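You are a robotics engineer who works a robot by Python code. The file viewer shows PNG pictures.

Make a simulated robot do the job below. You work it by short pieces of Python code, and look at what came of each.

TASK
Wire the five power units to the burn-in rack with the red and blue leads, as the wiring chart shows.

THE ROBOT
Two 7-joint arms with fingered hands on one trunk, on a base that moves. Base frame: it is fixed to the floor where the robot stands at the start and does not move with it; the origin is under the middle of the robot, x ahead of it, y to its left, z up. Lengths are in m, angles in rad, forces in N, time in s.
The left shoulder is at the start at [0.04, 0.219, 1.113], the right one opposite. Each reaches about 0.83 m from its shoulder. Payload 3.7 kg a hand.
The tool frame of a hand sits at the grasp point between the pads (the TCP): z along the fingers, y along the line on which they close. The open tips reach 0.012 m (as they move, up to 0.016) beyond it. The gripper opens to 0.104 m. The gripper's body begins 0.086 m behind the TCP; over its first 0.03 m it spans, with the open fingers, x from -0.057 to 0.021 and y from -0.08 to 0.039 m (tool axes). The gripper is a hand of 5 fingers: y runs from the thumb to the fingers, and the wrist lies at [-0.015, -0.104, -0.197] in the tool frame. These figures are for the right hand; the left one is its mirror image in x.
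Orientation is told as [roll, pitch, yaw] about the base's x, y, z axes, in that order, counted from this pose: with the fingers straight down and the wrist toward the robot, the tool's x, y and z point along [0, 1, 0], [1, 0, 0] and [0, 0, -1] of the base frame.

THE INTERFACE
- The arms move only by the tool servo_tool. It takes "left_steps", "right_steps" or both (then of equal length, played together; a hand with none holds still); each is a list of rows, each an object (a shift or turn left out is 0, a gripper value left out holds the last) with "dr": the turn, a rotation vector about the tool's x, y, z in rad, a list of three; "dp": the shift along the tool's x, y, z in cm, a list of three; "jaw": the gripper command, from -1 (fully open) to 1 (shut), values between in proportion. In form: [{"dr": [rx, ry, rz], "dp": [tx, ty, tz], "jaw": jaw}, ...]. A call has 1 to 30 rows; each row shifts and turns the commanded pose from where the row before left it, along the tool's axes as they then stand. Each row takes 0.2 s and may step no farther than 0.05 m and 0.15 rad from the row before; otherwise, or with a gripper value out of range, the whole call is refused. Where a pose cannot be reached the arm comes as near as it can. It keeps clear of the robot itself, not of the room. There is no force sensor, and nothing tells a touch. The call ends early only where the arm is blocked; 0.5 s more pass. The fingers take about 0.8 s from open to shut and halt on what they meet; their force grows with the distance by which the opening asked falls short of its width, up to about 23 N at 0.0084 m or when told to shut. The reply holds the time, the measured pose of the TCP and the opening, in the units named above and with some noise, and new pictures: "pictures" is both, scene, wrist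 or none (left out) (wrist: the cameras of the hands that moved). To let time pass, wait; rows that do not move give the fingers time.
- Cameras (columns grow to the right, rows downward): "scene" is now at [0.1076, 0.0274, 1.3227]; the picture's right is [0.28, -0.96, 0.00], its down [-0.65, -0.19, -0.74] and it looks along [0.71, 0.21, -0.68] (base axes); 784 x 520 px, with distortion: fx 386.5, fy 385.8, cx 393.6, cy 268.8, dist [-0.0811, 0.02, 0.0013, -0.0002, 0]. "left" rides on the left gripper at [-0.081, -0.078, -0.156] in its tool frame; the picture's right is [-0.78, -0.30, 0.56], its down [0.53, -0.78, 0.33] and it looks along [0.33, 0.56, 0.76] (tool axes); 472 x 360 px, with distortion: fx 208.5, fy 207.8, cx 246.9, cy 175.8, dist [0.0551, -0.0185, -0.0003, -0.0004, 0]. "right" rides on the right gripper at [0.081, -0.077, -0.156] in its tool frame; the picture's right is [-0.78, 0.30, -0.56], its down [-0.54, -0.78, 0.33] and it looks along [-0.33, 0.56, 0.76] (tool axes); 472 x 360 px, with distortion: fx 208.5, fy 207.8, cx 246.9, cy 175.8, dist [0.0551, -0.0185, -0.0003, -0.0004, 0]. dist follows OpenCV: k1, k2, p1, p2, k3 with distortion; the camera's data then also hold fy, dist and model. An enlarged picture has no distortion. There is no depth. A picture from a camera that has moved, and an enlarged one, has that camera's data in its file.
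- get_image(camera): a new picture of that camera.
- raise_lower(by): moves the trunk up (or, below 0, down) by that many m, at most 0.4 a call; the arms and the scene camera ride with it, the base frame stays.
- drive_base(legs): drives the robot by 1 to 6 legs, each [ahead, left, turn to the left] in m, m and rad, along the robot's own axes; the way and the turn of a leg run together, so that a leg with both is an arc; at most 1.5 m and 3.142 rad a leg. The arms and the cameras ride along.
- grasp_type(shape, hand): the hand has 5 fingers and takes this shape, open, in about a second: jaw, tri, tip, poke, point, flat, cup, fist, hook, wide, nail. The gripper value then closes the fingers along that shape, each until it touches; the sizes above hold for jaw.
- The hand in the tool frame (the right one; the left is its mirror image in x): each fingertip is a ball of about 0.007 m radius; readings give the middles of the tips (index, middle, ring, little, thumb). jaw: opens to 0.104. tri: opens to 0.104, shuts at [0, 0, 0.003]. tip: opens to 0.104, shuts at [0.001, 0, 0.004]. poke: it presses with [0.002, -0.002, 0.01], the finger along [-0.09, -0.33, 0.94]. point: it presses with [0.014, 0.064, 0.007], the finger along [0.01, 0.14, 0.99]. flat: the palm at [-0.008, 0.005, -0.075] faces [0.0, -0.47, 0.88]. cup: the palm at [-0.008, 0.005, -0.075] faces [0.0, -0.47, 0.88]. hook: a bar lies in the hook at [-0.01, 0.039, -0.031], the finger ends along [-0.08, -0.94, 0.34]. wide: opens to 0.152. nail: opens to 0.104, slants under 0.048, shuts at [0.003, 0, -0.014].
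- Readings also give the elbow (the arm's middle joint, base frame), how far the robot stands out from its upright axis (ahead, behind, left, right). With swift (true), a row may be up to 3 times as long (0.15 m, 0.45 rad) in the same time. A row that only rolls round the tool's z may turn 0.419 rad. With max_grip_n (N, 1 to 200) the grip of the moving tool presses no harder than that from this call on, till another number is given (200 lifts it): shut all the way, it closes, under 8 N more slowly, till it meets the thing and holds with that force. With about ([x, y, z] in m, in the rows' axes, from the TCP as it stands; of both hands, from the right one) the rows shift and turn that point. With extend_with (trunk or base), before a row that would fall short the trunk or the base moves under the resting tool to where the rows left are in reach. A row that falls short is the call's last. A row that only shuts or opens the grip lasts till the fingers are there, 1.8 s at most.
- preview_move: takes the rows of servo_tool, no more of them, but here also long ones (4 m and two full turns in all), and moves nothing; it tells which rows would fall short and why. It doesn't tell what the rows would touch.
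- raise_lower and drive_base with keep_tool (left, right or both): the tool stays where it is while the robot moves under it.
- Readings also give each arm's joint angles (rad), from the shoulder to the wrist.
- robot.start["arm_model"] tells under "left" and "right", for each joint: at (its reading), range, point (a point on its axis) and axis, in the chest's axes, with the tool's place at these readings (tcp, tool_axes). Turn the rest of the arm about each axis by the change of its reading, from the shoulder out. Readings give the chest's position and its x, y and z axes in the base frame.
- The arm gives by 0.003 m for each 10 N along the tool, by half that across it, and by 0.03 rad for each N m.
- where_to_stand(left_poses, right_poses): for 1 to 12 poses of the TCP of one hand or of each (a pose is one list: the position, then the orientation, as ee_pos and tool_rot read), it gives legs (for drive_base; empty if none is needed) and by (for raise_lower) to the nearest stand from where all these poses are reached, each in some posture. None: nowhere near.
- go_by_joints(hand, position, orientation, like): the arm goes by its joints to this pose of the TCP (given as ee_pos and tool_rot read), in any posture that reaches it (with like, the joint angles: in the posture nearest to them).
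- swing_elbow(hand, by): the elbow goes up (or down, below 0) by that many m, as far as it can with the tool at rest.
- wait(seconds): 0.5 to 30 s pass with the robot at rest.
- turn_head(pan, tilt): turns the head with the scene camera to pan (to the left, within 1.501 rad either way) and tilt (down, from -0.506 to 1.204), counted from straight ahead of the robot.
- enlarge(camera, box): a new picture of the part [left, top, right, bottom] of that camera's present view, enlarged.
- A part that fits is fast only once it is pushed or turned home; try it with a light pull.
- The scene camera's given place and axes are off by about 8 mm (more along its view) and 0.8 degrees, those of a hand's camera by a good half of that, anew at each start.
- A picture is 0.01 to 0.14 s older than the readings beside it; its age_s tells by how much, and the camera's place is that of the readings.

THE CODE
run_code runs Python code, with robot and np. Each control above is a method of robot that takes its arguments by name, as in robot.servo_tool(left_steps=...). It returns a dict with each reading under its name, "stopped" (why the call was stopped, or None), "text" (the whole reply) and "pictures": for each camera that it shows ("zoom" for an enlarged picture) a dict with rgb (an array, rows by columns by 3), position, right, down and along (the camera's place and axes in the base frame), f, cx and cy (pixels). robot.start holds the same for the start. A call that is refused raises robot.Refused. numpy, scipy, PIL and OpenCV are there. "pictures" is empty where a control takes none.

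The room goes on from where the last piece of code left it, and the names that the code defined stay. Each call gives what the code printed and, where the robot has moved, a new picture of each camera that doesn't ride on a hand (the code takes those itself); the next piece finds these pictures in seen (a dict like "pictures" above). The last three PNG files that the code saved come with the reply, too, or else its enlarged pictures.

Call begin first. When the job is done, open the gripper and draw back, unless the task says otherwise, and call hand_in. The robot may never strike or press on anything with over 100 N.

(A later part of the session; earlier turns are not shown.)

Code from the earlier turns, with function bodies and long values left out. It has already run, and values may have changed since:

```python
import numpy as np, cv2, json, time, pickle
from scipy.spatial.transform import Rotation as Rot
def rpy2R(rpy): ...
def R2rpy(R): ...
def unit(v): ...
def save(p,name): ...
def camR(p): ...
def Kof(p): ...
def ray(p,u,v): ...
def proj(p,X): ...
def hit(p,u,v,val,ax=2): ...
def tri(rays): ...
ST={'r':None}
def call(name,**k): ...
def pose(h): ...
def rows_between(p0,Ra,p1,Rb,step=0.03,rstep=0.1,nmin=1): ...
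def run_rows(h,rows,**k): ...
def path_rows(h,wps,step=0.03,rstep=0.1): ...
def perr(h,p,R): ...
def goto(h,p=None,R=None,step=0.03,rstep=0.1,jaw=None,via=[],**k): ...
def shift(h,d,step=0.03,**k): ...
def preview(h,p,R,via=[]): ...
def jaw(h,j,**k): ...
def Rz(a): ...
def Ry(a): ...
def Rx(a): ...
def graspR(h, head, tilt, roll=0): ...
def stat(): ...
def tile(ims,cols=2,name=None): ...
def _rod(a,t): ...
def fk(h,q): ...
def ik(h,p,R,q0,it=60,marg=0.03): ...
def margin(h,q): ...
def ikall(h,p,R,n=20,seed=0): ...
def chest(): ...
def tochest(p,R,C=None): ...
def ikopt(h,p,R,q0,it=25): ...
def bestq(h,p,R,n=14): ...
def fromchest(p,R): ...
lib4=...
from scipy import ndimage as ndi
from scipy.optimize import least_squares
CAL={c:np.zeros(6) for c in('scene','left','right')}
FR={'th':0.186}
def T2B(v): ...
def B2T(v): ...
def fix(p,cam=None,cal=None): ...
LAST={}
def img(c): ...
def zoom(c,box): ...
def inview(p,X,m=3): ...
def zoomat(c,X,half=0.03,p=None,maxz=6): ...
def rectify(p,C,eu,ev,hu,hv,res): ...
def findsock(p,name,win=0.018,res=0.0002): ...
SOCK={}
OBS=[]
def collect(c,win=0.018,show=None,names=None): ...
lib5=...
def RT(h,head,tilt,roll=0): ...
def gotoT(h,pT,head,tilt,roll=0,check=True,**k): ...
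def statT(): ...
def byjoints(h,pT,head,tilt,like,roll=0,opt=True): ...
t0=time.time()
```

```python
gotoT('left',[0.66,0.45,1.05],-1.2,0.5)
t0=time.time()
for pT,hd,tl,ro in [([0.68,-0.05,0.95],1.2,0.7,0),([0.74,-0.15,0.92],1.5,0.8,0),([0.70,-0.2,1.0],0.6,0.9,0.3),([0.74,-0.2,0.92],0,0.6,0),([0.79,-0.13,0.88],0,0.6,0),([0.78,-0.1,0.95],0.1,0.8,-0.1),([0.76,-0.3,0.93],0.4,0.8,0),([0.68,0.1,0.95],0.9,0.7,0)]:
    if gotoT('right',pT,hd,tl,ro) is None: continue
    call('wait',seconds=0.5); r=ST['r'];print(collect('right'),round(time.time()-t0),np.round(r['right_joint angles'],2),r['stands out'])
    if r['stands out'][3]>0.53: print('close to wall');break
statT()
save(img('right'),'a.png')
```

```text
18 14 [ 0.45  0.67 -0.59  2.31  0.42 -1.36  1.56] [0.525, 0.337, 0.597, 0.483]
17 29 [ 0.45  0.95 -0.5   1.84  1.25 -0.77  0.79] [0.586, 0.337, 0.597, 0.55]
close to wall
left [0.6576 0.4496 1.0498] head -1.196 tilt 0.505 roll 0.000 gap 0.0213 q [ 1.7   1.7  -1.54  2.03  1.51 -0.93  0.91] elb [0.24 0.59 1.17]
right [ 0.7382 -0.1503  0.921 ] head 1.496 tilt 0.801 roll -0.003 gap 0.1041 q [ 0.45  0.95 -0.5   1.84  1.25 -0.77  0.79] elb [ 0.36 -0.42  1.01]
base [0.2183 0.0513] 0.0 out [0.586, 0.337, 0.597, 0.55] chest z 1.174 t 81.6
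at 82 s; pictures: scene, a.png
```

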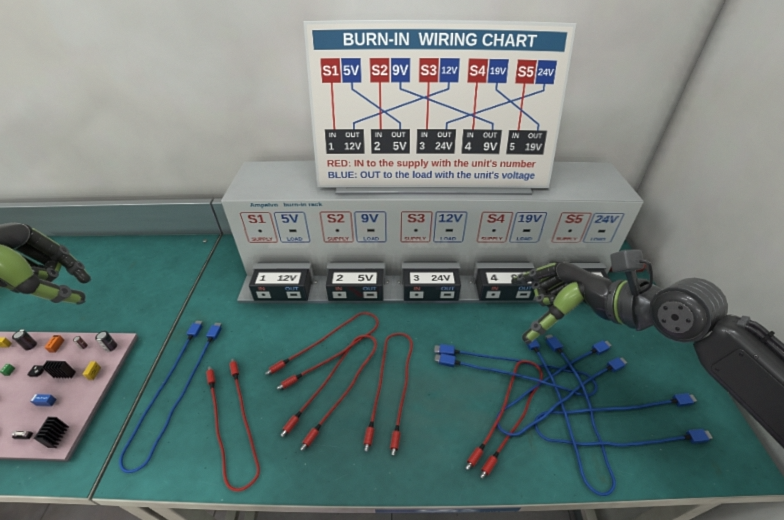

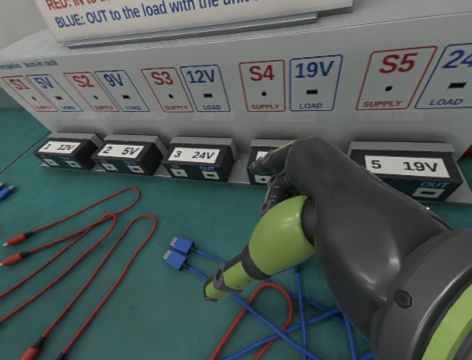

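```python
lib6 = r'''
def sockmodel(m):
    th,xu,xr,zu,zr,yI,yO,yS,yL,pit=m; o={}
    for i in range(5):
        for k,x,y,z in(('I',xu,yI,zu),('O',xu,yO,zu),('S',xr,yS,zr),('L',xr,yL,zr)): o[f'{k}{i+1}']=Rz(th)@np.array([x,y-pit*i,z])
    return o
def calib(obs,sp=0.0004,sr=0.0012,free=False):
    cams=['scene','left','right'];vids=sorted({o['vid'] for o in obs});vi={v:i for i,v in enumerate(vids)};names=list(SOCK)
    M=np.array([camR(o['p']['raw']) for o in obs]);P=np.array([o['p']['raw']['position'] for o in obs],float)
    xy=np.array([[(o['uv'][0]-o['p']['cx'])/o['p']['f'],(o['uv'][1]-o['p']['cy'])/o['p']['f']] for o in obs])
    ci=np.array([cams.index(o['cam']) for o in obs]);V=np.array([vi[o['vid']] for o in obs]);ni=np.array([names.index(o['name']) for o in obs])
    def unpack(x): return x[:10],x[10:28].reshape(3,6),x[28:88].reshape(20,3),x[88:].reshape(-1,6)
    def res(x,raw=False):
        m,c,dS,dv=unpack(x);S=sockmodel(m);S=np.array([S[n] for n in names])+dS
        t=c[ci]+dv[V];pos=P+np.einsum('nij,nj->ni',M,t[:,:3]);Rm=M@Rot.from_rotvec(t[:,3:]).as_matrix()
        Y=np.einsum('nji,nj->ni',Rm,S[ni]-pos);e=(Y[:,:2]/Y[:,2:]-xy)*Y[:,2:]
        if raw: return e
        return np.r_[e.ravel()/0.00012,(c[:,:3]/0.008).ravel(),(c[:,3:]/0.014).ravel(),dS.ravel()/(0.001 if free else 0.00005),(dv[:,:3]/sp).ravel(),(dv[:,3:]/sr).ravel()]
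    x0=np.r_[0.186,0.85,0.93,0.826,0.927,0.31,0.25,0.31,0.25,0.15,np.zeros(78+6*len(vids))]
    s=least_squares(res,x0,x_scale=0.001); s=least_squares(res,s.x,loss='soft_l1',f_scale=2,x_scale=0.001)
    m,c,dS,dv=unpack(s.x); cov=np.linalg.inv(s.jac.T@s.jac); sd=np.sqrt(np.diag(cov))
    return dict(m=m,c=c,dS=dS,dv=dv,e=res(s.x,True),sd=sd,vids=vids)
def showcal(C):
    print('model',C['m'],'\n sd',C['sd'][:10]*1000);print('cal',C['c']*1000,'\n sd',C['sd'][10:28].reshape(3,6)*1000)
    print('rms mm',np.sqrt((C['e']**2).mean())*1000,'max',np.abs(C['e']).max()*1000,'dv rms',np.sqrt((C['dv']**2).mean(0))*1000)
def usecal(C):
    for i,c in enumerate(['scene','left','right']): CAL[c]=C['c'][i].copy()
    FR['th']=C['m'][0]; S=sockmodel(C['m'])
    for i,k in enumerate(list(SOCK)): SOCK[k]=S[k]+C['dS'][i]
'''
open('lib6.py','w').write(lib6); exec(lib6)
collect('scene')
C=calib(OBS); showcal(C); usecal(C)
r=call('turn_head',pan=-0.7,tilt=0.75); collect('scene'); Sw=img('scene')
C=calib(OBS); showcal(C); usecal(C); Sw=fix(Sw); save(Sw,'a.png')
```

```text
model [0.1885 0.8497 0.9246 0.8277 0.9279 0.31   0.2499 0.312  0.2479 0.1502] 
 sd [1.5124 0.6725 0.7167 0.8312 0.8717 1.2366 1.2608 1.2348 1.2613 0.2728]
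cal [[-3.0362  3.2355  4.8975 -0.7842 -4.1128 -0.5786]
 [-2.3344  0.0565  3.734   1.4018  6.0089 -2.1542]
 [ 2.2069  1.7374  0.713   7.5427 -0.553  -1.4924]] 
 sd [[1.0533 1.429  1.4111 1.8535 1.4491 1.3366]
 [0.4425 0.6057 0.8868 0.8838 1.1685 1.4057]
 [0.9356 0.9565 0.9585 1.2917 1.2212 1.3981]]
rms mm 0.05593831048380847 max 0.6707985187255666 dv rms [0.2666 0.348  0.4532 0.7129 0.9684 0.5716]
model [0.1913 0.8508 0.9258 0.8278 0.9281 0.3076 0.2474 0.3096 0.2454 0.1503] 
 sd [1.216  0.5725 0.6053 0.8531 0.8817 0.9531 0.961  0.9519 0.9611 0.2114]
cal [[-0.9517  1.8907  4.4029 -1.9748 -6.3457 -2.3541]
 [-1.8205  0.0824  3.2881  1.6408  4.4605 -4.3845]
 [ 3.2001  0.4134  0.9967  7.3568 -2.2533 -3.703 ]] 
 sd [[0.7513 1.183  1.1522 1.3265 1.2073 1.0683]
 [0.4075 0.6175 0.8186 0.8594 1.043  1.1821]
 [0.7122 0.867  0.9009 1.2522 1.0826 1.1998]]
rms mm 0.054239553495571205 max 0.6654352507215573 dv rms [0.3208 0.3635 0.4786 0.8026 0.8816 0.559 ]
at 83 s; pictures: scene, a.png
```

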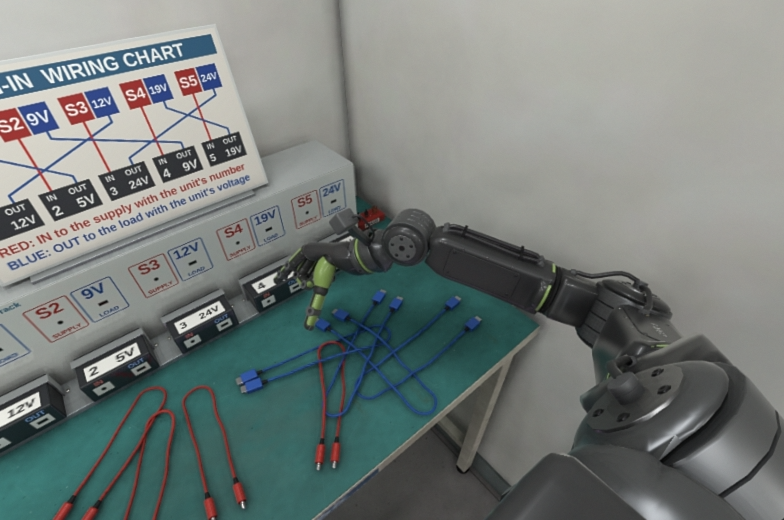

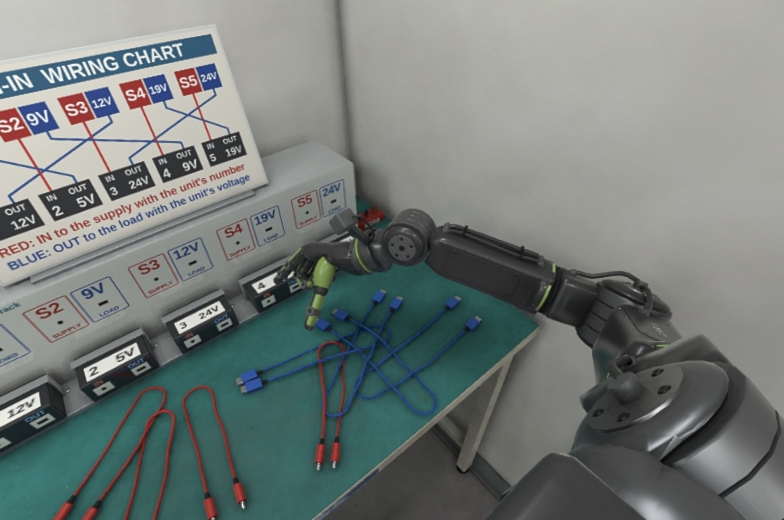

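```python
print('table corner',B2T(hit(Sw,539,326,0.8)),'floor/wall',B2T(hit(Sw,497,497,0)),B2T(hit(Sw,470,468,0)),'edge',B2T(hit(Sw,330,503,0.8)),B2T(hit(Sw,470,280,0.8)))
gotoT('right',[0.72,-0.05,0.96],1.0,0.6)
r=call('turn_head',pan=0.0,tilt=0.8)
r=call('drive_base',legs=[[0,0.10,0]]); statT()
t0=time.time()
for pT,hd,tl,ro in [([0.70,-0.05,1.0],0.6,0.9,0.3),([0.74,-0.13,0.92],0,0.6,0),([0.79,-0.03,0.88],0,0.6,0),([0.78,0.0,0.95],0.1,0.8,-0.1),([0.76,-0.2,0.93],0.3,0.8,0),([0.68,0.15,0.95],0.9,0.7,0),([0.72,0.1,0.92],1.6,0.8,0)]:
    if gotoT('right',pT,hd,tl,ro) is None: continue
    call('wait',seconds=0.5); r=ST['r'];print(collect('right'),round(time.time()-t0),np.round(r['right_joint angles'],2),r['stands out'])
collect('scene');collect('left')
C=calib(OBS); showcal(C); usecal(C); statT()
save(img('right'),'a.png')
```

```text
table corner [ 0.4874 -0.5168  0.8   ] floor/wall [ 0.3929 -0.513   0.    ] [ 0.5137 -0.5146  0.    ] edge [ 0.4884 -0.0421  0.8   ] [ 0.6577 -0.5091  0.8   ]
left [0.6616 0.5469 1.0507] head -1.203 tilt 0.505 roll -0.002 gap 0.0213 q [ 1.7   1.7  -1.54  2.03  1.51 -0.93  0.91] elb [0.24 0.68 1.17]
right [0.7208 0.051  0.9607] head 0.997 tilt 0.596 roll -0.002 gap 0.1041 q [ 0.66  0.52 -0.72  2.18  0.28 -1.64  1.66] elb [ 0.45 -0.22  0.96]
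base [0.2206 0.1522] -0.007 out [0.561, 0.336, 0.598, 0.438] chest z 1.1734 t 88.6
20 16 [ 0.39  0.63 -0.29  2.37  0.39 -1.67  2.03] [0.524, 0.337, 0.597, 0.474]
10 26 [ 0.5   0.36 -0.47  1.97 -0.31 -2.01  1.96] [0.533, 0.337, 0.598, 0.392]
11 36 [ 0.6   0.12 -0.63  1.61 -0.44 -1.91  2.11] [0.582, 0.337, 0.598, 0.31]
13 49 [ 0.62  0.15 -0.75  1.82 -0.57 -1.92  2.09] [0.578, 0.336, 0.598, 0.316]
9 58 [ 0.28  0.72 -0.27  2.05  0.03 -1.45  1.96] [0.569, 0.336, 0.597, 0.5]
19 76 [ 0.54  0.18 -0.88  2.18 -0.16 -1.78  1.77] [0.519, 0.336, 0.598, 0.333]
9 88 [ 0.59  0.65 -0.71  1.93  0.86 -0.91  1.08] [0.566, 0.337, 0.597, 0.477]
model [0.1909 0.8505 0.9256 0.8281 0.9284 0.3071 0.2469 0.3091 0.2449 0.1504] 
 sd [0.68   0.2798 0.2866 0.7075 0.7079 0.5557 0.548  0.5557 0.548  0.1022]
cal [[-0.3778  1.0686  3.6102 -2.7645 -5.8523 -2.2221]
 [-1.4862  0.2882  2.4431  1.3044  4.4583 -3.6697]
 [ 4.1099  0.7056  0.4483  7.1224 -2.0861 -3.2217]] 
 sd [[0.4457 0.8467 0.6663 1.0602 0.8261 0.7608]
 [0.3489 0.4995 0.6087 0.7376 0.8305 0.7778]
 [0.2578 0.4932 0.5884 0.6222 0.6567 0.6763]]
rms mm 0.05144902995136988 max 0.667666314619939 dv rms [0.39   0.4013 0.5454 0.7826 0.8489 0.5782]
left [0.6617 0.5473 1.0507] head -1.204 tilt 0.505 roll -0.004 gap 0.0213 q [ 1.7   1.7  -1.54  2.02  1.51 -0.93  0.9 ] elb [0.24 0.69 1.17]
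right [0.7207 0.1007 0.9204] head 1.599 tilt 0.801 roll -0.004 gap 0.1041 q [ 0.59  0.65 -0.71  1.93  0.86 -0.91  1.08] elb [ 0.42 -0.25  0.97]
base [0.2205 0.1521] -0.007 out [0.566, 0.337, 0.597, 0.477] chest z 1.1741 t 105.2
at 105 s; pictures: scene, a.png
```

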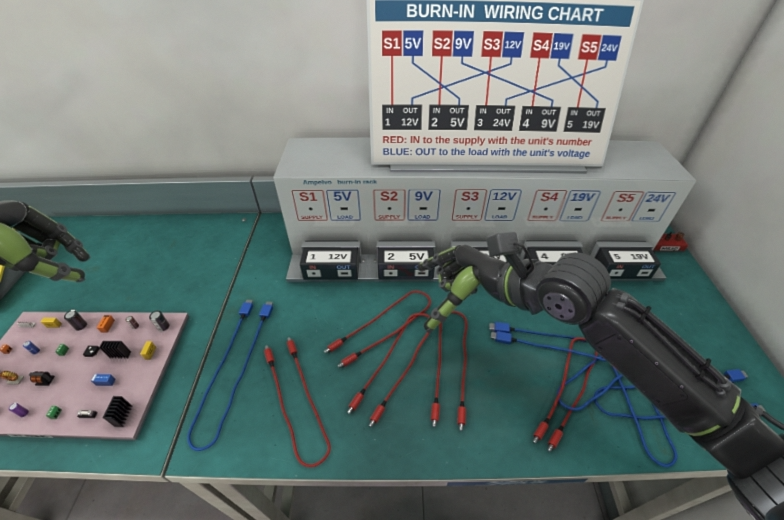

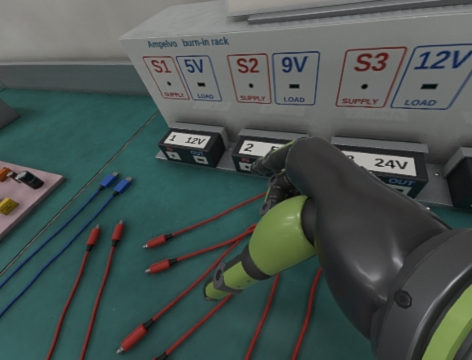

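```python
pickle.dump(dict(OBS=OBS,C=C),open('cal.pkl','wb'))
Sx=img('scene');Rr=img('right')
P1,e=tri([ray(Sx,334,344),ray(Rr,157,242)]);print(B2T(P1),e)
P2,e=tri([ray(Sx,266,310),ray(Rr,123,185)]);print(B2T(P2),e)
z1=zoomat('scene',P1,0.025,Sx,maxz=14);z2=zoomat('right',P1,0.025,Rr,maxz=14);z3=zoomat('scene',P2,0.025,Sx,maxz=14);z4=zoomat('right',P2,0.025,Rr,maxz=14)
def up(p,s):
    o=dict(p);o['rgb']=cv2.resize(p['rgb'],None,fx=s,fy=s,interpolation=cv2.INTER_CUBIC);o['f']=p['f']*s;o['cx']=(p['cx']+.5)*s-.5;o['cy']=(p['cy']+.5)*s-.5;return o
tile([z1,z2],2,'a.png');tile([z3,z4],2,'b.png');
```

```text
[0.701  0.2529 0.8062] [0.0017253429969754696, 0.0017253429969753054]
[0.7785 0.3906 0.8043] [3.773277151137255e-05, 3.773277151147079e-05]
at 105 s; pictures: a.png, b.png
```

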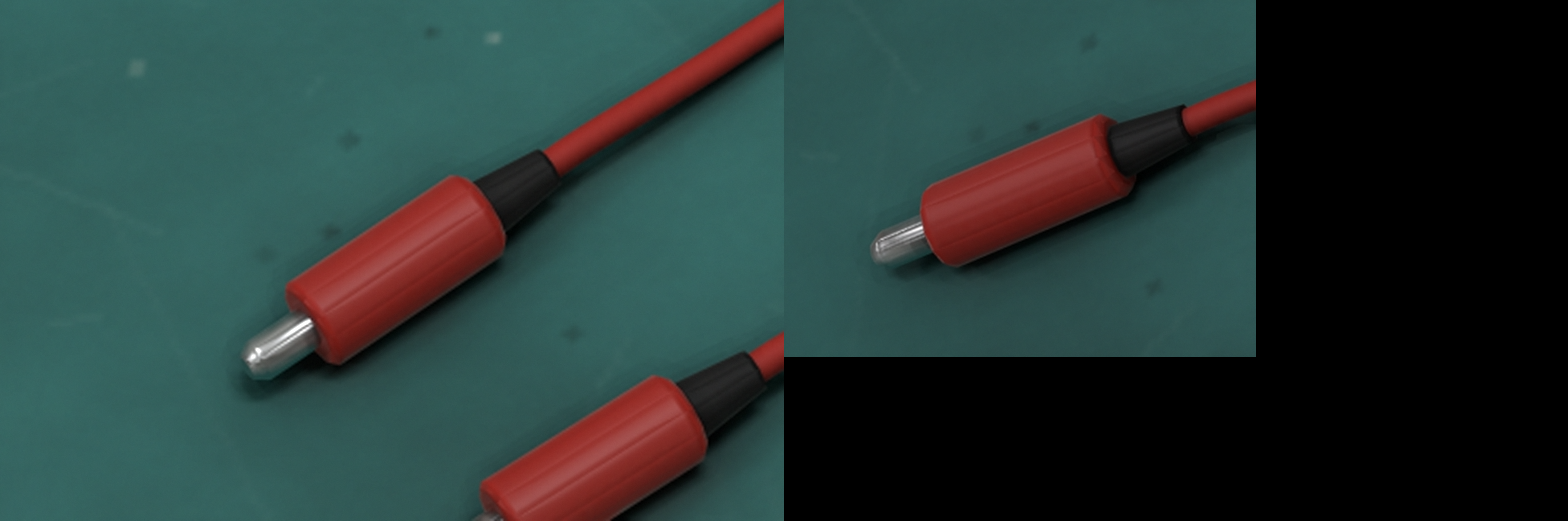

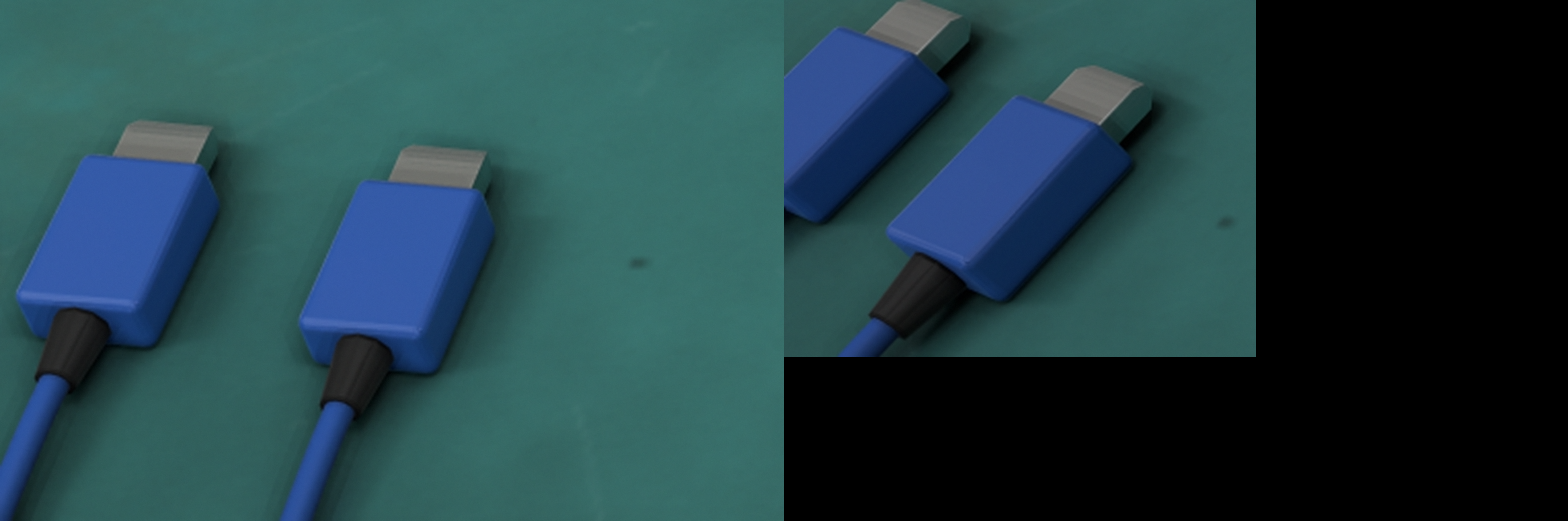

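```python
lib7 = r'''
DIM={'r':dict(L=0.026,W=0.012,H=0.012,c=0.001,nl=0.0095),'b':dict(L=0.028,W=0.017,H=0.010,c=0.001,nl=0.011)}
_a=np.linspace(0,2*np.pi,32,endpoint=False)
def ring(x,r): return np.c_[np.full(32,x),r*np.cos(_a),r*np.sin(_a)]
_sph=np.array([unit(v) for v in [(1,0,0),(0,1,0),(0,0,1),(1,1,0),(1,0,1),(0,1,1),(1,1,1)]])
_sg=np.array([[a,b,c] for a in(-1,1) for b in(-1,1) for c in(-1,1)])
def bodypts(k,D=None):
    D=D or DIM[k];L,W,H,c=D['L'],D['W'],D['H'],D['c']
    if k=='r': return np.vstack([ring(s*(L/2-c+c*np.sin(t)),W/2-c+c*np.cos(t)) for s in(-1,1) for t in(0,0.785,1.571)])
    return np.vstack([s*(np.array([L,W,H])/2-c+c*_sph) for s in _sg])
def nosepts(k):
    D=DIM[k];x0=D['L']/2;x1=x0+D['nl']
    if k=='r': return np.vstack([ring(x0,.00275),ring(x1-.002,.00275),ring(x1,.0012)])
    return np.array([[x,s*w,t*h] for x,w,h in((x0,.006,.00225),(x1-.003,.006,.00225),(x1,.005,.001)) for s in(-1,1) for t in(-1,1)])
def tailpts(k):
    x0=-DIM[k]['L']/2; return np.vstack([ring(x0,.0039),ring(x0-.010,.0026)])
def pz(p,X):
    Y=(X-p['position'])@p['_M']; return Y[:,:2]/Y[:,2:]*p['f']+[p['cx'],p['cy']]
def hull(uv):
    i=cv2.convexHull(uv.astype(np.float32),returnPoints=False,clockwise=False).ravel();P=uv[i]
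    E=np.roll(P,-1,0)-P;l=np.linalg.norm(E,axis=1);ok=l>1e-6;P=P[ok];E=E[ok];l=l[ok]
    N=np.c_[E[:,1],-E[:,0]]/l[:,None]
    if ((P-P.mean(0))*N).sum()<0: N=-N
    return P,E,l,N
def sdist(H,pts): P,E,l,N=H; return (pts@N.T-(P*N).sum(1)).max(1)
def colormap(rgb,k):
    f=cv2.GaussianBlur(rgb.astype(np.float32),(0,0),0.8);R,G,B=f[...,0],f[...,1],f[...,2]
    return (R-np.maximum(G,B)*1.0) if k=='r' else (B-np.maximum(G,R)*1.0)
def colormask(rgb,k):
    f=cv2.GaussianBlur(rgb.astype(np.float32),(0,0),0.8);R,G,B=f[...,0],f[...,1],f[...,2]
    return ((R>1.45*np.maximum(G,B))&(R-G>14)) if k=='r' else ((B>1.3*np.maximum(G,R))&(B-G>12))
def edges(p,k,c,R,rng,D=None):
    if p.get('_k')!=k: p['_cm']=colormap(p['rgb'],k);p['_mk']=colormask(p['rgb'],k).astype(np.float32);p['_k']=k
    s=p['f']/((c-p['position'])@p['_M'][:,2])
    P,E,l,N=hull(pz(p,bodypts(k,D)@R.T+c));cs=np.r_[0,np.cumsum(l)];t=np.arange(0,cs[-1],0.0005*s);i=np.searchsorted(cs,t,'right')-1
    Q=P[i]+E[i]*((t-cs[i])/l[i])[:,None];n=N[i]
    v=R.T@(p['position']-c); keep=np.ones(len(Q),bool)
    for pts in(nosepts(k),tailpts(k)): keep&=sdist(hull(pz(p,pts@R.T+c)),Q)>0.0004*s
    Q=Q[keep];n=n[keep];w=max(2.0,0.0003*s);d=np.arange(-rng*s-w,rng*s+w,0.5)
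    G=(Q[:,None]+n[:,None]*d[None,:,None]).astype(np.float32)
    if len(Q)==0: return np.zeros((0,2)),s
    cm=cv2.remap(p['_cm'],G[...,0],G[...,1],cv2.INTER_LINEAR,borderValue=np.nan);mk=cv2.remap(p['_mk'],G[...,0],G[...,1],cv2.INTER_LINEAR)>0.5
    out=[];m=int(w*2)
    for j in range(len(Q)):
        tr=[a for a in np.where(mk[j,:-1]&~mk[j,1:])[0] if m<=a<len(d)-m-1 and mk[j,a-m:a].all() and not mk[j,a+1:a+m].any()]
        if not tr: continue
        a=min(tr,key=lambda a:abs(d[a]));seg=cm[j,a-m:a+m+1]
        if np.isnan(seg).any(): continue
        lo,hi=seg[-1],seg[0]
        if hi-lo<8: continue
        x=d[a-m]+0.5*(np.clip((seg-lo)/(hi-lo),0,1).sum()-0.5)
        out.append(Q[j]+n[j]*x)
    return np.array(out).reshape(-1,2),s
def fitplug(views,k,c,R,prior=None,dims=False,rngs=(0.004,0.002,0.001,0.0006),flat=None):
    c=np.array(c,float);R=np.array(R);D=dict(DIM[k]);c0=c.copy();Rin=R.copy()
    for p in views: p['_M']=camR(p)
    for rng in rngs:
        Es=[edges(p,k,c,R,rng,D) for p in views]
        def up(x):
            D2=dict(D)
            if dims: D2.update(L=D['L']+x[6]*1e-3,W=D['W']+x[7]*1e-3,H=D['H']+x[8]*1e-3,c=D['c']+x[9]*1e-3)
            return c+x[:3]*1e-3,R@Rot.from_rotvec(x[3:6]*0.05).as_matrix(),D2
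        def res(x,raw=False):
            cc,RR,D2=up(x);X=bodypts(k,D2)@RR.T+cc
            e=[sdist(hull(pz(p,X)),E)/s*1000 for p,(E,s) in zip(views,Es)]
            if raw: return e
            o=e+[x*0.003]
            if k=='r': o.append(x[3:4])
            if flat is not None: o.append(np.repeat([(cc[2]-flat)*1000,RR[2,0]*20,RR[2,1]*20*(k=='b')],40)*0.15)
            if prior: o.append(prior(cc,RR))
            return np.concatenate(o)
        def jac(x):
            f=res(x);return np.array([(res(x+np.eye(len(x))[i]*2e-3)-f)/2e-3 for i in range(len(x))]).T
        s=least_squares(res,np.zeros(10 if dims else 6),jac=jac,loss='cauchy',f_scale=max(0.08,rng*1000/5),max_nfev=25)
        e=res(s.x,True);c,R,D=up(s.x)
    inl=[int((np.abs(x)<0.2).sum()) for x in e]
    return dict(c=c,R=R,D=D,k=k,inl=inl,rms=[float(np.sqrt(np.mean(x[np.abs(x)<0.3]**2))) if (np.abs(x)<0.3).any() else 9 for x in e],E=[E for E,s in Es],tip=c+R[:,0]*(D['L']/2+D['nl']))
def drawfit(p,F,E=None,marks=[],size=None):
    im=p['rgb'].copy();p['_M']=camR(p);k=F['k']
    for pts,col in((bodypts(k,F['D']),(255,255,0)),(nosepts(k),(0,255,255))):
        P=hull(pz(p,pts@F['R'].T+F['c']))[0];cv2.polylines(im,[np.round(P*16).astype(np.int32)],True,col,1,cv2.LINE_AA,4)
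    if E is not None:
        for e in E: cv2.circle(im,tuple(np.round(e).astype(int)),1,(255,255,255),-1)
    for X in marks: cv2.drawMarker(im,tuple(np.round(pz(p,np.array([X]))[0]).astype(int)),(255,0,255),cv2.MARKER_CROSS,9)
    if size or im.shape[1]>472: im=cv2.resize(im,size or (537,357),interpolation=cv2.INTER_AREA)
    return im
def headR(hd): return Rz(hd+FR['th'])
def desc(F):
    x=B2T(F['R'][:,0]);y=B2T(F['R'][:,1]);return 'c %s head %.3f pitch(up) %.3f roll %.3f inl %s rms %s'%(B2T(F['c']),np.arctan2(x[1],x[0]),np.arcsin(x[2]),np.arcsin(y[2]),F['inl'],np.round(F['rms'],3))
def initplug(p,uvr,uvf,z=0.805):
    a=hit(p,*uvr,z);b=hit(p,*uvf,z);d=b-a;return (a+b)/2,Rz(np.arctan2(d[1],d[0]))
'''
open('lib7.py','w').write(lib7); exec(lib7)
t0=time.time()
c0,Rq=initplug(z1,(482,212),(312,326),0.806)
F1=fitplug([z1,z2],'r',c0,Rq,dims=True);print(desc(F1),F1['D'],time.time()-t0)
c0,Rq=initplug(z3,(368,345),(428,200),0.805)
F2=fitplug([z3,z4],'b',c0,Rq,dims=True);print(desc(F2),F2['D'],time.time()-t0)
tile([drawfit(z1,F1,F1['E'][0]),drawfit(z2,F1,F1['E'][1]),drawfit(z3,F2,F2['E'][0]),drawfit(z4,F2,F2['E'][1])],2,'a.png');
```

```text
c [0.7008 0.2519 0.8053] head 2.273 pitch(up) 0.000 roll 0.003 inl [118, 122] rms [0.121 0.105] {'L': np.float64(0.025714591692901616), 'W': np.float64(0.0116660217673228), 'H': np.float64(0.012), 'c': np.float64(0.0009204150119183062), 'nl': 0.0095} 0.5523219108581543
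c [0.7755 0.3895 0.8044] head -0.116 pitch(up) 0.002 roll -0.026 inl [129, 142] rms [0.043 0.051] {'L': np.float64(0.026061689802303206), 'W': np.float64(0.01804102850036256), 'H': np.float64(0.010135099518597389), 'c': np.float64(0.0014844284182570595), 'nl': 0.011} 0.9733562469482422
at 105 s; pictures: a.png
```

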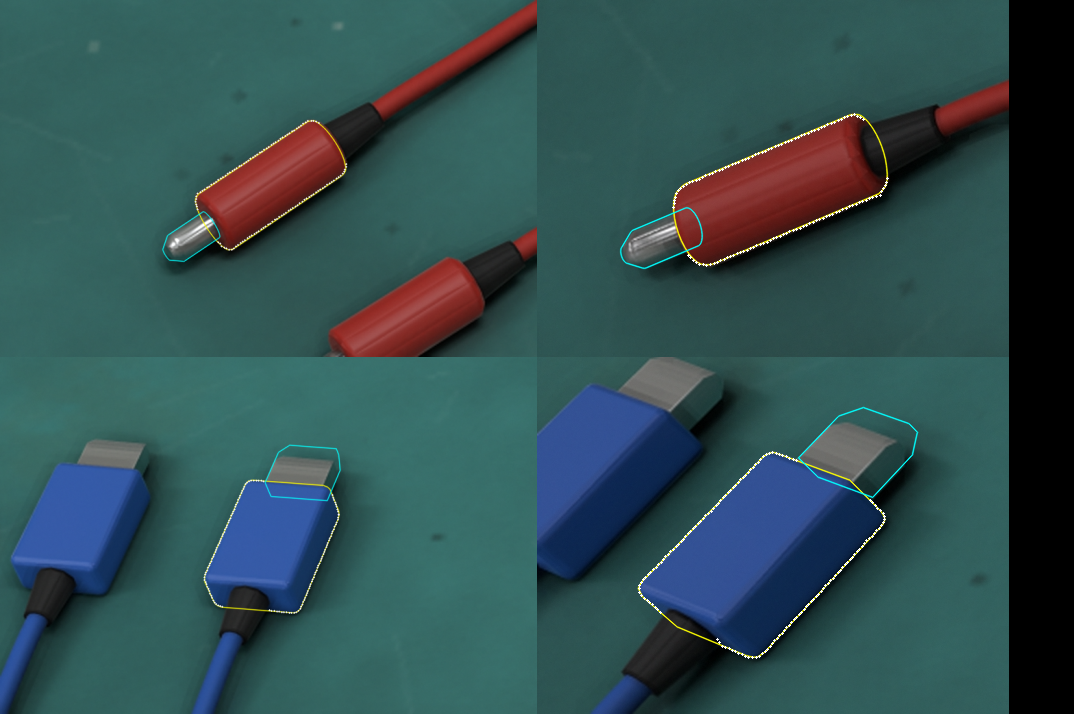

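```python
DIM['r'].update(L=0.026,W=0.0118,H=0.0118,c=0.001,nl=0.009);DIM['b'].update(L=0.026,W=0.018,H=0.010,c=0.0014,nl=0.009)
ZT=0.7995
def baseT():
    b=ST['r']['robot x, y, heading']; return np.r_[B2T([b[0],b[1],0])[:2],b[2]-FR['th']]
def driveT(X,Y,hd=0,**k):
    b=baseT();d=Rz(-b[2])@np.array([X-b[0],Y-b[1],0]);legs=[[float(d[0]),float(d[1]),0.]]
    if abs(hd-b[2])>0.015: legs.append([0,0,float(hd-b[2])])
    return call('drive_base',legs=legs,**k)
gotoT('right',[0.66,-0.1,1.02],1.0,0.55)
gotoT('left',[0.60,0.45,1.10],-1.2,0.5)
driveT(0.21,0.55); statT()
r=call('turn_head',pan=-0.3,tilt=0.85)
```

```text
left [0.5905 0.844  1.0971] head -1.202 tilt 0.502 roll 0.000 gap 0.0213 q [ 1.77  1.7  -1.36  2.38  1.45 -1.18  1.3 ] elb [0.24 1.08 1.17]
right [0.6502 0.2903 1.0203] head 1.000 tilt 0.549 roll -0.000 gap 0.1041 q [ 0.52  1.15 -0.34  2.4   0.84 -1.44  1.64] elb [0.33 0.04 1.07]
base [0.2149 0.5418] -0.006 out [0.502, 0.337, 0.605, 0.583] chest z 1.1734 t 112.7
at 114 s; pictures: scene
```

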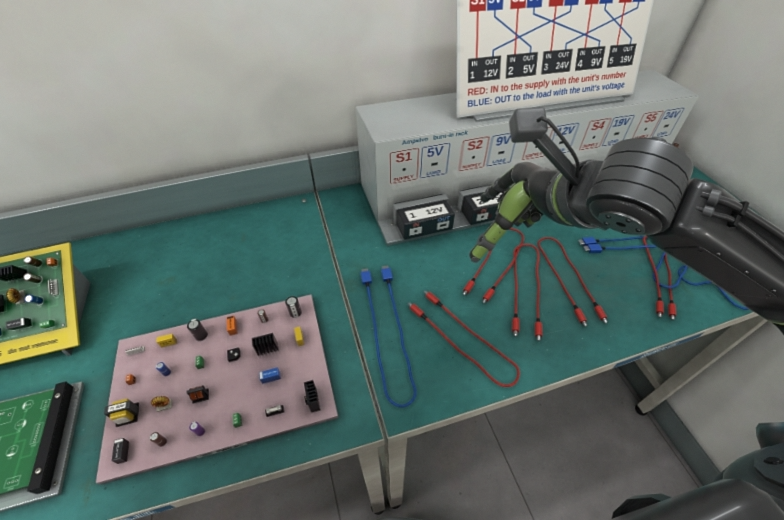

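```python
lib8 = r'''
def topview(p,x0=0.46,x1=0.93,y0=-0.52,y1=0.50,res=0.001,z=0.803,grid=True):
    C=T2B([(x0+x1)/2,(y0+y1)/2,z]);im,X=rectify(p,C,T2B([0,-1,0]),T2B([-1,0,0]),(y1-y0)/2,(x1-x0)/2,res)
    if grid:
        st=0.05 if res<0.0008 else 0.1
        for y in np.arange(np.ceil(y0/st),np.floor(y1/st)+1)*st:
            u=int((y1-y)/res);cv2.putText(im,'%.2f'%y,(u-16,12),0,0.4,(255,255,0),1)
            for x in np.arange(np.ceil(x0/st),np.floor(x1/st)+1)*st:
                v=int((x1-x)/res);cv2.drawMarker(im,(u,v),(255,255,0),cv2.MARKER_CROSS,5);cv2.putText(im,'%.2f'%x,(0,v+4),0,0.4,(255,255,0),1)
    return im
def blob(p,k,c,head,win=0.02):
    res=0.0003;ex=T2B([np.cos(head),np.sin(head),0]);ey=np.cross([0,0,1],ex)
    im,X=rectify(p,c,ex,-ey,0.045,0.045,res);m=colormask(im,k)&(im[...,1]>0)
    m=cv2.morphologyEx(m.astype(np.uint8),cv2.MORPH_OPEN,cv2.getStructuringElement(cv2.MORPH_ELLIPSE,(27,27)))
    lab,n=ndi.label(m);best=None
    for i in range(1,n+1):
        P=X[lab==i];cc=P.mean(0);d=np.linalg.norm(cc-c)
        if d<win and (best is None or d<best[0]): best=(d,cc,np.linalg.svd(P-cc,full_matrices=False)[2][0])
    if best is None: return None
    a=best[2]*np.sign(best[2]@ex);return best[1],np.arctan2(a[1],a[0])-FR['th']
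def zc(k): return ZT+DIM[k]['H']/2
def locate(cam,k,XY,head,p=None,flat=True):
    c=T2B([XY[0],XY[1],zc(k)]);z=zoomat(cam,c,0.035,p,maxz=8);b=blob(z,k,c,head)
    if b is None: print('no blob');save(z,'fail.png');return None
    Fs=[fitplug([z],k,b[0],headR(hd),flat=zc(k) if flat else None) for hd in(b[1],b[1]+0.2,b[1]-0.2,head)]
    F=max(Fs,key=lambda F:F['inl'][0]);F['views']=[z];return F
def refit(cams,F,flat=None,prior=None,rngs=(0.003,0.0015,0.001,0.0006),half=0.026):
    vs=[zoomat(c,F['c']+F['R'][:,0]*0.004,half,maxz=9) for c in cams]
    G=fitplug(vs,F['k'],F['c'],F['R'],flat=flat,prior=prior,rngs=rngs);G['views']=vs;return G
def pics(F,marks=[]): return [drawfit(v,F,E,marks) for v,E in zip(F['views'],F['E'])]
def headof(F): x=B2T(F['R'][:,0]);return float(np.arctan2(x[1],x[0]))
def jv(gap): return float(1-2*gap/0.104)
def grasppose(h,F,tilt,back=0.002,hz=0.0073,head=None):
    hd=headof(F) if head is None else head;R=RT(h,hd,tilt);f=headR(hd)[:,0]
    b=F['c']-f*back;b[2]+=hz-DIM[F['k']]['H']/2
    return b-R@np.array([0.0005 if h=='right' else -0.0005,0,0.0038]),R
def settle(h,p,R,tol=0.0006,n=2):
    for i in range(n):
        e,er=perr(h,p,R)
        if np.linalg.norm(e)<tol and np.linalg.norm(er)<0.006: break
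        goto(h,p,R)
def safe(h,p,R,via=[],**k):
    t=preview(h,p,R,via)['text']
    if not t.startswith('every row'): raise RuntimeError('PREVIEW '+t.split('\n')[0])
    return goto(h,p,R,via=via,**k)
UP=np.array([0,0,1.])
'''
open('lib8.py','w').write(lib8); exec(lib8)
Sx=img('scene')
a=hit(Sx,432,298,0.805);b=hit(Sx,415,310,0.805);print(B2T(a),B2T(b))
F=locate('scene','r',B2T(a),0.4,Sx);print(desc(F));ims=pics(F)
h='right';p,R=grasppose(h,F,0.55)
jaw(h,jv(0.026))
safe(h,p+UP*0.045,R,via=[(p+UP*0.12,R)]);statT();print(ST['r']['right_fingertips'])
G=refit([h],F,flat=zc('r'));print(desc(G))
tile(ims+pics(G)+[LAST[h]],3,'a.png');
```

```text
[0.6978 0.3269 0.805 ] [0.6818 0.3653 0.805 ]
c [0.6964 0.3262 0.8054] head 0.436 pitch(up) -0.006 roll -0.009 inl [114] rms [0.068]
left [0.5912 0.8438 1.0979] head -1.202 tilt 0.502 roll 0.000 gap 0.0213 q [ 1.76  1.7  -1.36  2.38  1.45 -1.18  1.3 ] elb [0.24 1.08 1.17]
right [0.6925 0.3241 0.855 ] head 0.435 tilt 0.551 roll -0.003 gap 0.0222 q [ 0.47  0.67 -0.83  2.11 -0.01 -1.72  2.14] elb [0.38 0.14 0.95]
base [0.2148 0.5418] -0.006 out [0.505, 0.337, 0.605, 0.48] chest z 1.1757 t 118.9
[[-0.0005, 0.0199, 0.0041], [-0.0084, -0.0038, -0.0475], [-0.0258, -0.0069, -0.0558], [-0.0366, -0.0086, -0.0616], [0.0001, -0.021, 0.0036]]
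c [0.6961 0.3272 0.8054] head 0.441 pitch(up) 0.000 roll -0.009 inl [56] rms [0.061]
at 119 s; pictures: scene, a.png
```

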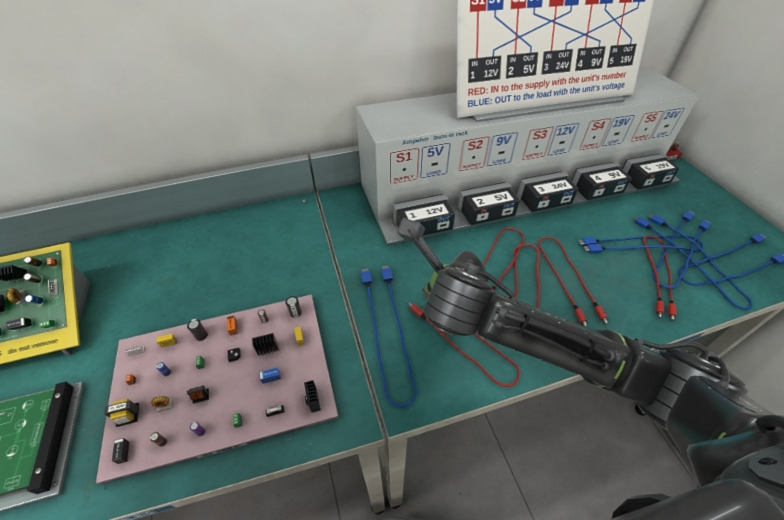

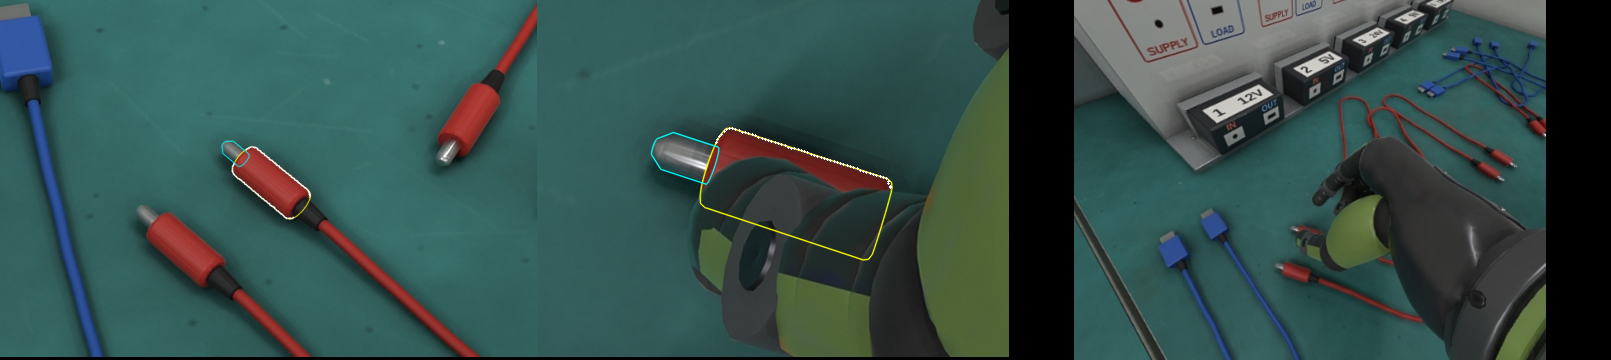

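```python
p,R=grasppose(h,G,0.55)
goto(h,p+UP*0.012,R,step=0.015);print(perr(h,p+UP*0.012,R))
G=refit([h],G,flat=zc('r'));print(desc(G));ims=pics(G)
p,R=grasppose(h,G,0.55)
goto(h,p+UP*0.003,R,step=0.005);print(perr(h,p+UP*0.003,R))
goto(h,p,R,step=0.003);print(perr(h,p,R))
G=refit([h],G,flat=zc('r'));print(desc(G));ims+=pics(G)
jaw(h,1,max_grip_n=6);print(perr(h,p,R),ST['r']['right_finger_gap'],ST['r']['right_fingertips'])
G=refit([h],G,flat=zc('r'));print(desc(G));ims+=pics(G)
tile(ims,3,'a.png');
```

```text
(array([-0.0006, -0.0007, -0.0002]), array([0.0035, 0.0037, 0.0057]))
c [0.6962 0.3263 0.8052] head 0.438 pitch(up) 0.000 roll -0.013 inl [113] rms [0.092]
(array([-0.0012, -0.0003, -0.0004]), array([-0.0055, -0.0077, -0.0017]))
(array([ 0.0004,  0.0006, -0.0016]), array([-0.0031,  0.0076, -0.0017]))
c [0.6968 0.3253 0.8052] head 0.443 pitch(up) 0.000 roll -0.014 inl [117] rms [0.075]
(array([-0.0012, -0.0005, -0.0032]), array([-0.0029,  0.009 ,  0.0003])) 0.0119 [[0.0002, 0.0136, 0.0048], [-0.0084, -0.0038, -0.0475], [-0.0258, -0.0069, -0.0558], [-0.0366, -0.0086, -0.0616], [0.0009, -0.0155, 0.0029]]
c [0.6969 0.3262 0.8053] head 0.436 pitch(up) -0.001 roll -0.014 inl [98] rms [0.093]
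at 122 s; pictures: scene, a.png
```

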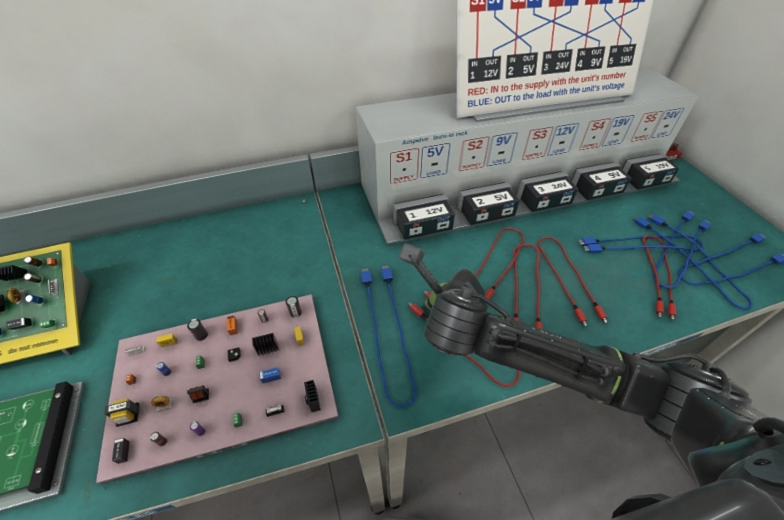

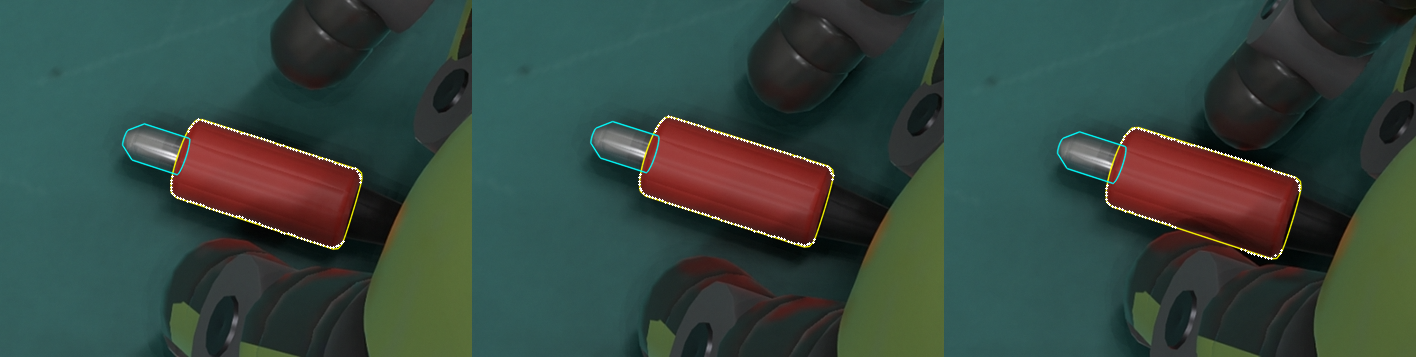

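```python
jaw(h,jv(0.02)); shift(h,[0,0,0.003]); print(perr(h,p,R),ST['r']['right_fingertips'])
gotoT('left',[0.76,0.62,0.96],-1.6,1.2);statT()
zl=zoomat('left',G['c']+T2B([-0.02,0,0.02]),0.05,maxz=9);zs=zoomat('scene',G['c']+T2B([-0.02,0,0.02]),0.05,maxz=9)
tile([LAST['left'],up(zl,1.45),zs],3,'a.png');
```

```text
(array([ 0.0006, -0.0003, -0.0027]), array([-0.0012,  0.0016,  0.0003])) [[0.0009, 0.0141, 0.004], [-0.0086, -0.0024, -0.0554], [-0.0247, -0.0064, -0.0616], [-0.0377, -0.0057, -0.0684], [0.0004, -0.0106, 0.0024]]
left [0.7617 0.6193 0.9603] head -1.599 tilt 1.195 roll 0.000 gap 0.0213 q [ 1.02  0.9  -1.31  1.67  1.98 -0.22  0.54] elb [0.44 1.   1.07]
right [0.6926 0.3231 0.8133] head 0.439 tilt 0.556 roll 0.002 gap 0.0195 q [ 0.42  0.68 -0.89  2.03 -0.07 -1.61  2.21] elb [0.37 0.14 0.94]
base [0.2148 0.5418] -0.006 out [0.594, 0.336, 0.528, 0.482] chest z 1.175 t 127.7
at 128 s; pictures: scene
```

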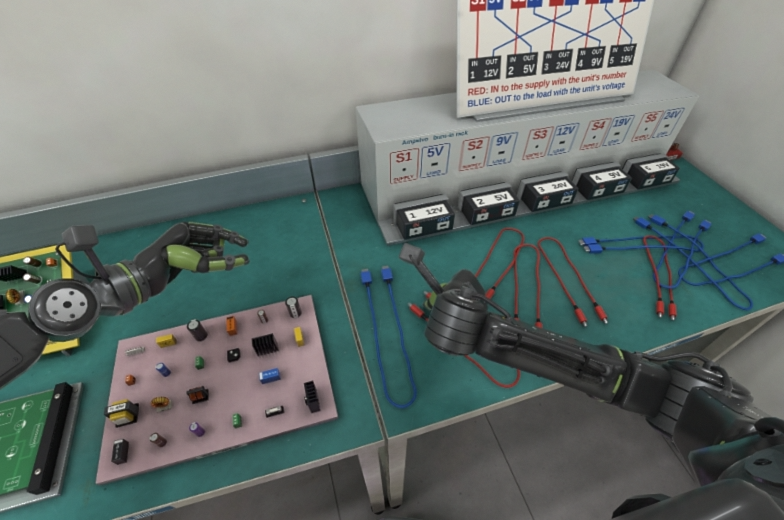

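```python
r=call('wait',seconds=0.5);print(r['right_fingertips'],r['right_finger_gap'],perr(h,p,R))
zo=zoomat('right',G['c'],0.03,maxz=9)
tile([LAST['left'],zl,cv2.resize(zs['rgb'],(537,357)),zo],2,'a.png');
```

```text
[[-0.0006, 0.017, 0.0042], [-0.0083, -0.0044, -0.0486], [-0.0248, -0.0064, -0.056], [-0.036, -0.0077, -0.0618], [-0.0004, -0.0178, 0.0035]] 0.0213 (array([-0.0008,  0.0012, -0.0034]), array([-0.0034,  0.0012, -0.0007]))
at 128 s; pictures: scene, a.png
```

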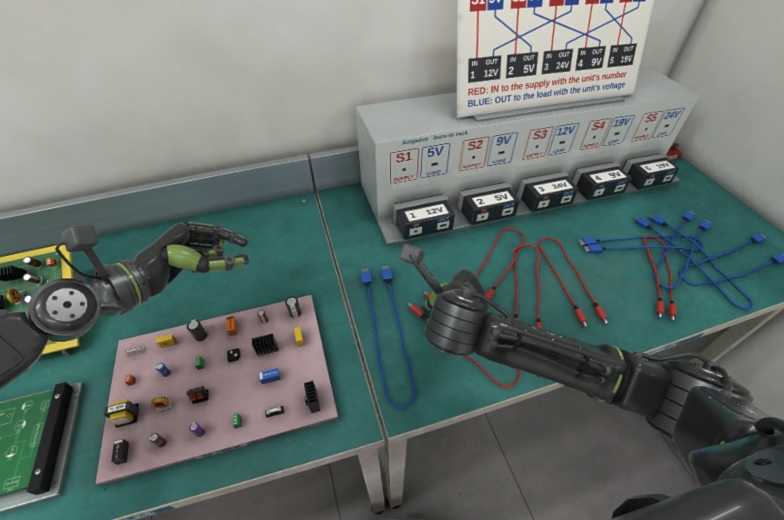

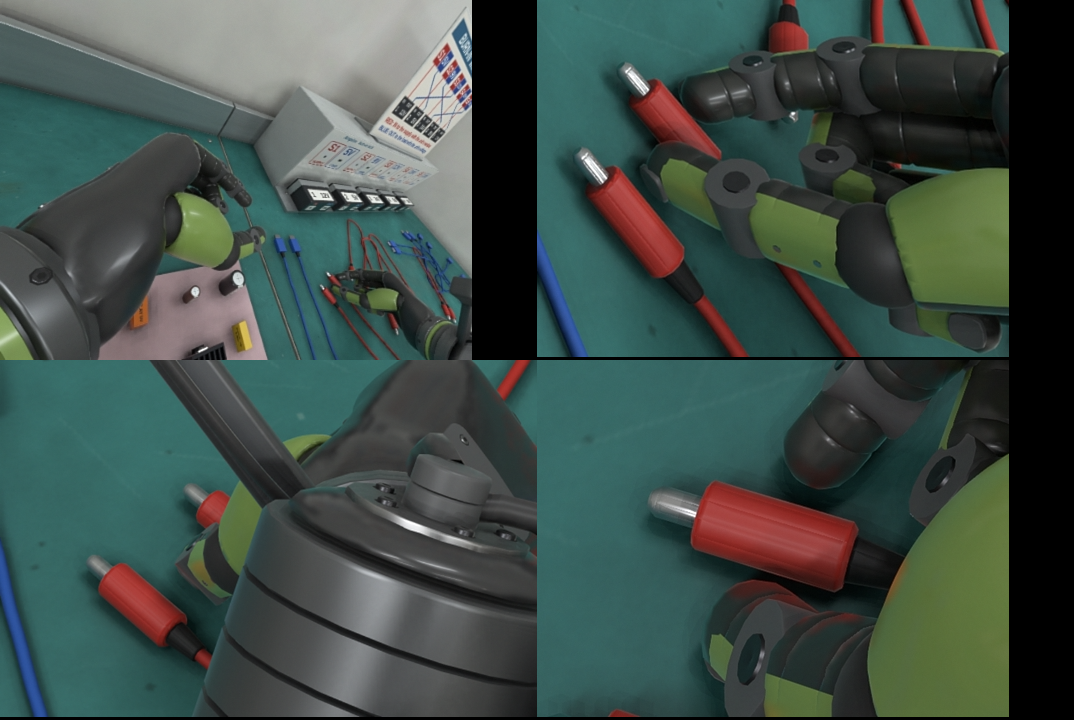

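```python
G=refit([h],G,flat=zc('r'));p,R=grasppose(h,G,0.55,hz=0.0092);print(B2T(p))
goto(h,p,R);print(perr(h,p,R))
r=jaw(h,1,max_grip_n=12);print(perr(h,p,R),r['right_finger_gap'],r['right_fingertips'])
r=call('wait',seconds=0.5);print(perr(h,p,R),r['right_finger_gap'],r['right_fingertips'])
G=refit([h],G,flat=zc('r'));print(desc(G));ims=pics(G)
def toH(h,F): p,R=pose(h); return R.T@(F['c']-p),R.T@F['R']
def fromH(h,H,k): p,R=pose(h); return dict(c=p+R@H[0],R=R@H[1],k=k,D=DIM[k])
H0=toH(h,G);print(H0[0],H0[1][:,0])
r=shift(h,[0,0,0.03],step=0.006);print(r['right_finger_gap'],r['right_fingertips'])
G=refit([h,'left'],fromH(h,H0,'r'));print(desc(G));ims+=pics(G);H1=toH(h,G);print(H1[0],H1[1][:,0])
tile(ims,3,'a.png');
```

```text
[0.6934 0.3233 0.8117]
(array([ 0.0017, -0.0015, -0.0012]), array([0.0018, 0.0026, 0.0005]))
(array([ 0.0018, -0.0013, -0.001 ]), array([ 0.0024,  0.0018, -0.0015])) 0.0064 [[0.0008, 0.0092, 0.0036], [-0.0083, -0.0031, -0.0531], [-0.0249, -0.0068, -0.0608], [-0.0353, -0.0086, -0.0659], [0.0022, -0.0103, 0.0024]]
(array([ 0.0018, -0.0012, -0.0011]), array([ 0.0024,  0.0018, -0.0015])) 0.0059 [[0.0008, 0.0092, 0.0036], [-0.0087, -0.0032, -0.057], [-0.0254, -0.0057, -0.0634], [-0.0363, -0.0071, -0.0687], [0.0016, -0.0118, 0.0023]]
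c [0.6966 0.327  0.8053] head 0.463 pitch(up) -0.001 roll -0.015 inl [55] rms [0.093]
[0.0006 0.0001 0.0091] [ 0.8522 -0.0051  0.5231]
0.0 [[0.0032, 0.0049, 0.0035], [-0.0071, -0.0025, -0.0559], [-0.0234, -0.0068, -0.0633], [-0.0363, -0.0071, -0.0687], [-0.0002, -0.0039, 0.0033]]
c [0.6951 0.3286 0.8315] head 0.496 pitch(up) -0.015 roll -0.015 inl [0, 0] rms [9 9]
[ 0.0002 -0.0014  0.0096] [ 0.8448 -0.039   0.5336]
at 133 s; pictures: scene, a.png
```

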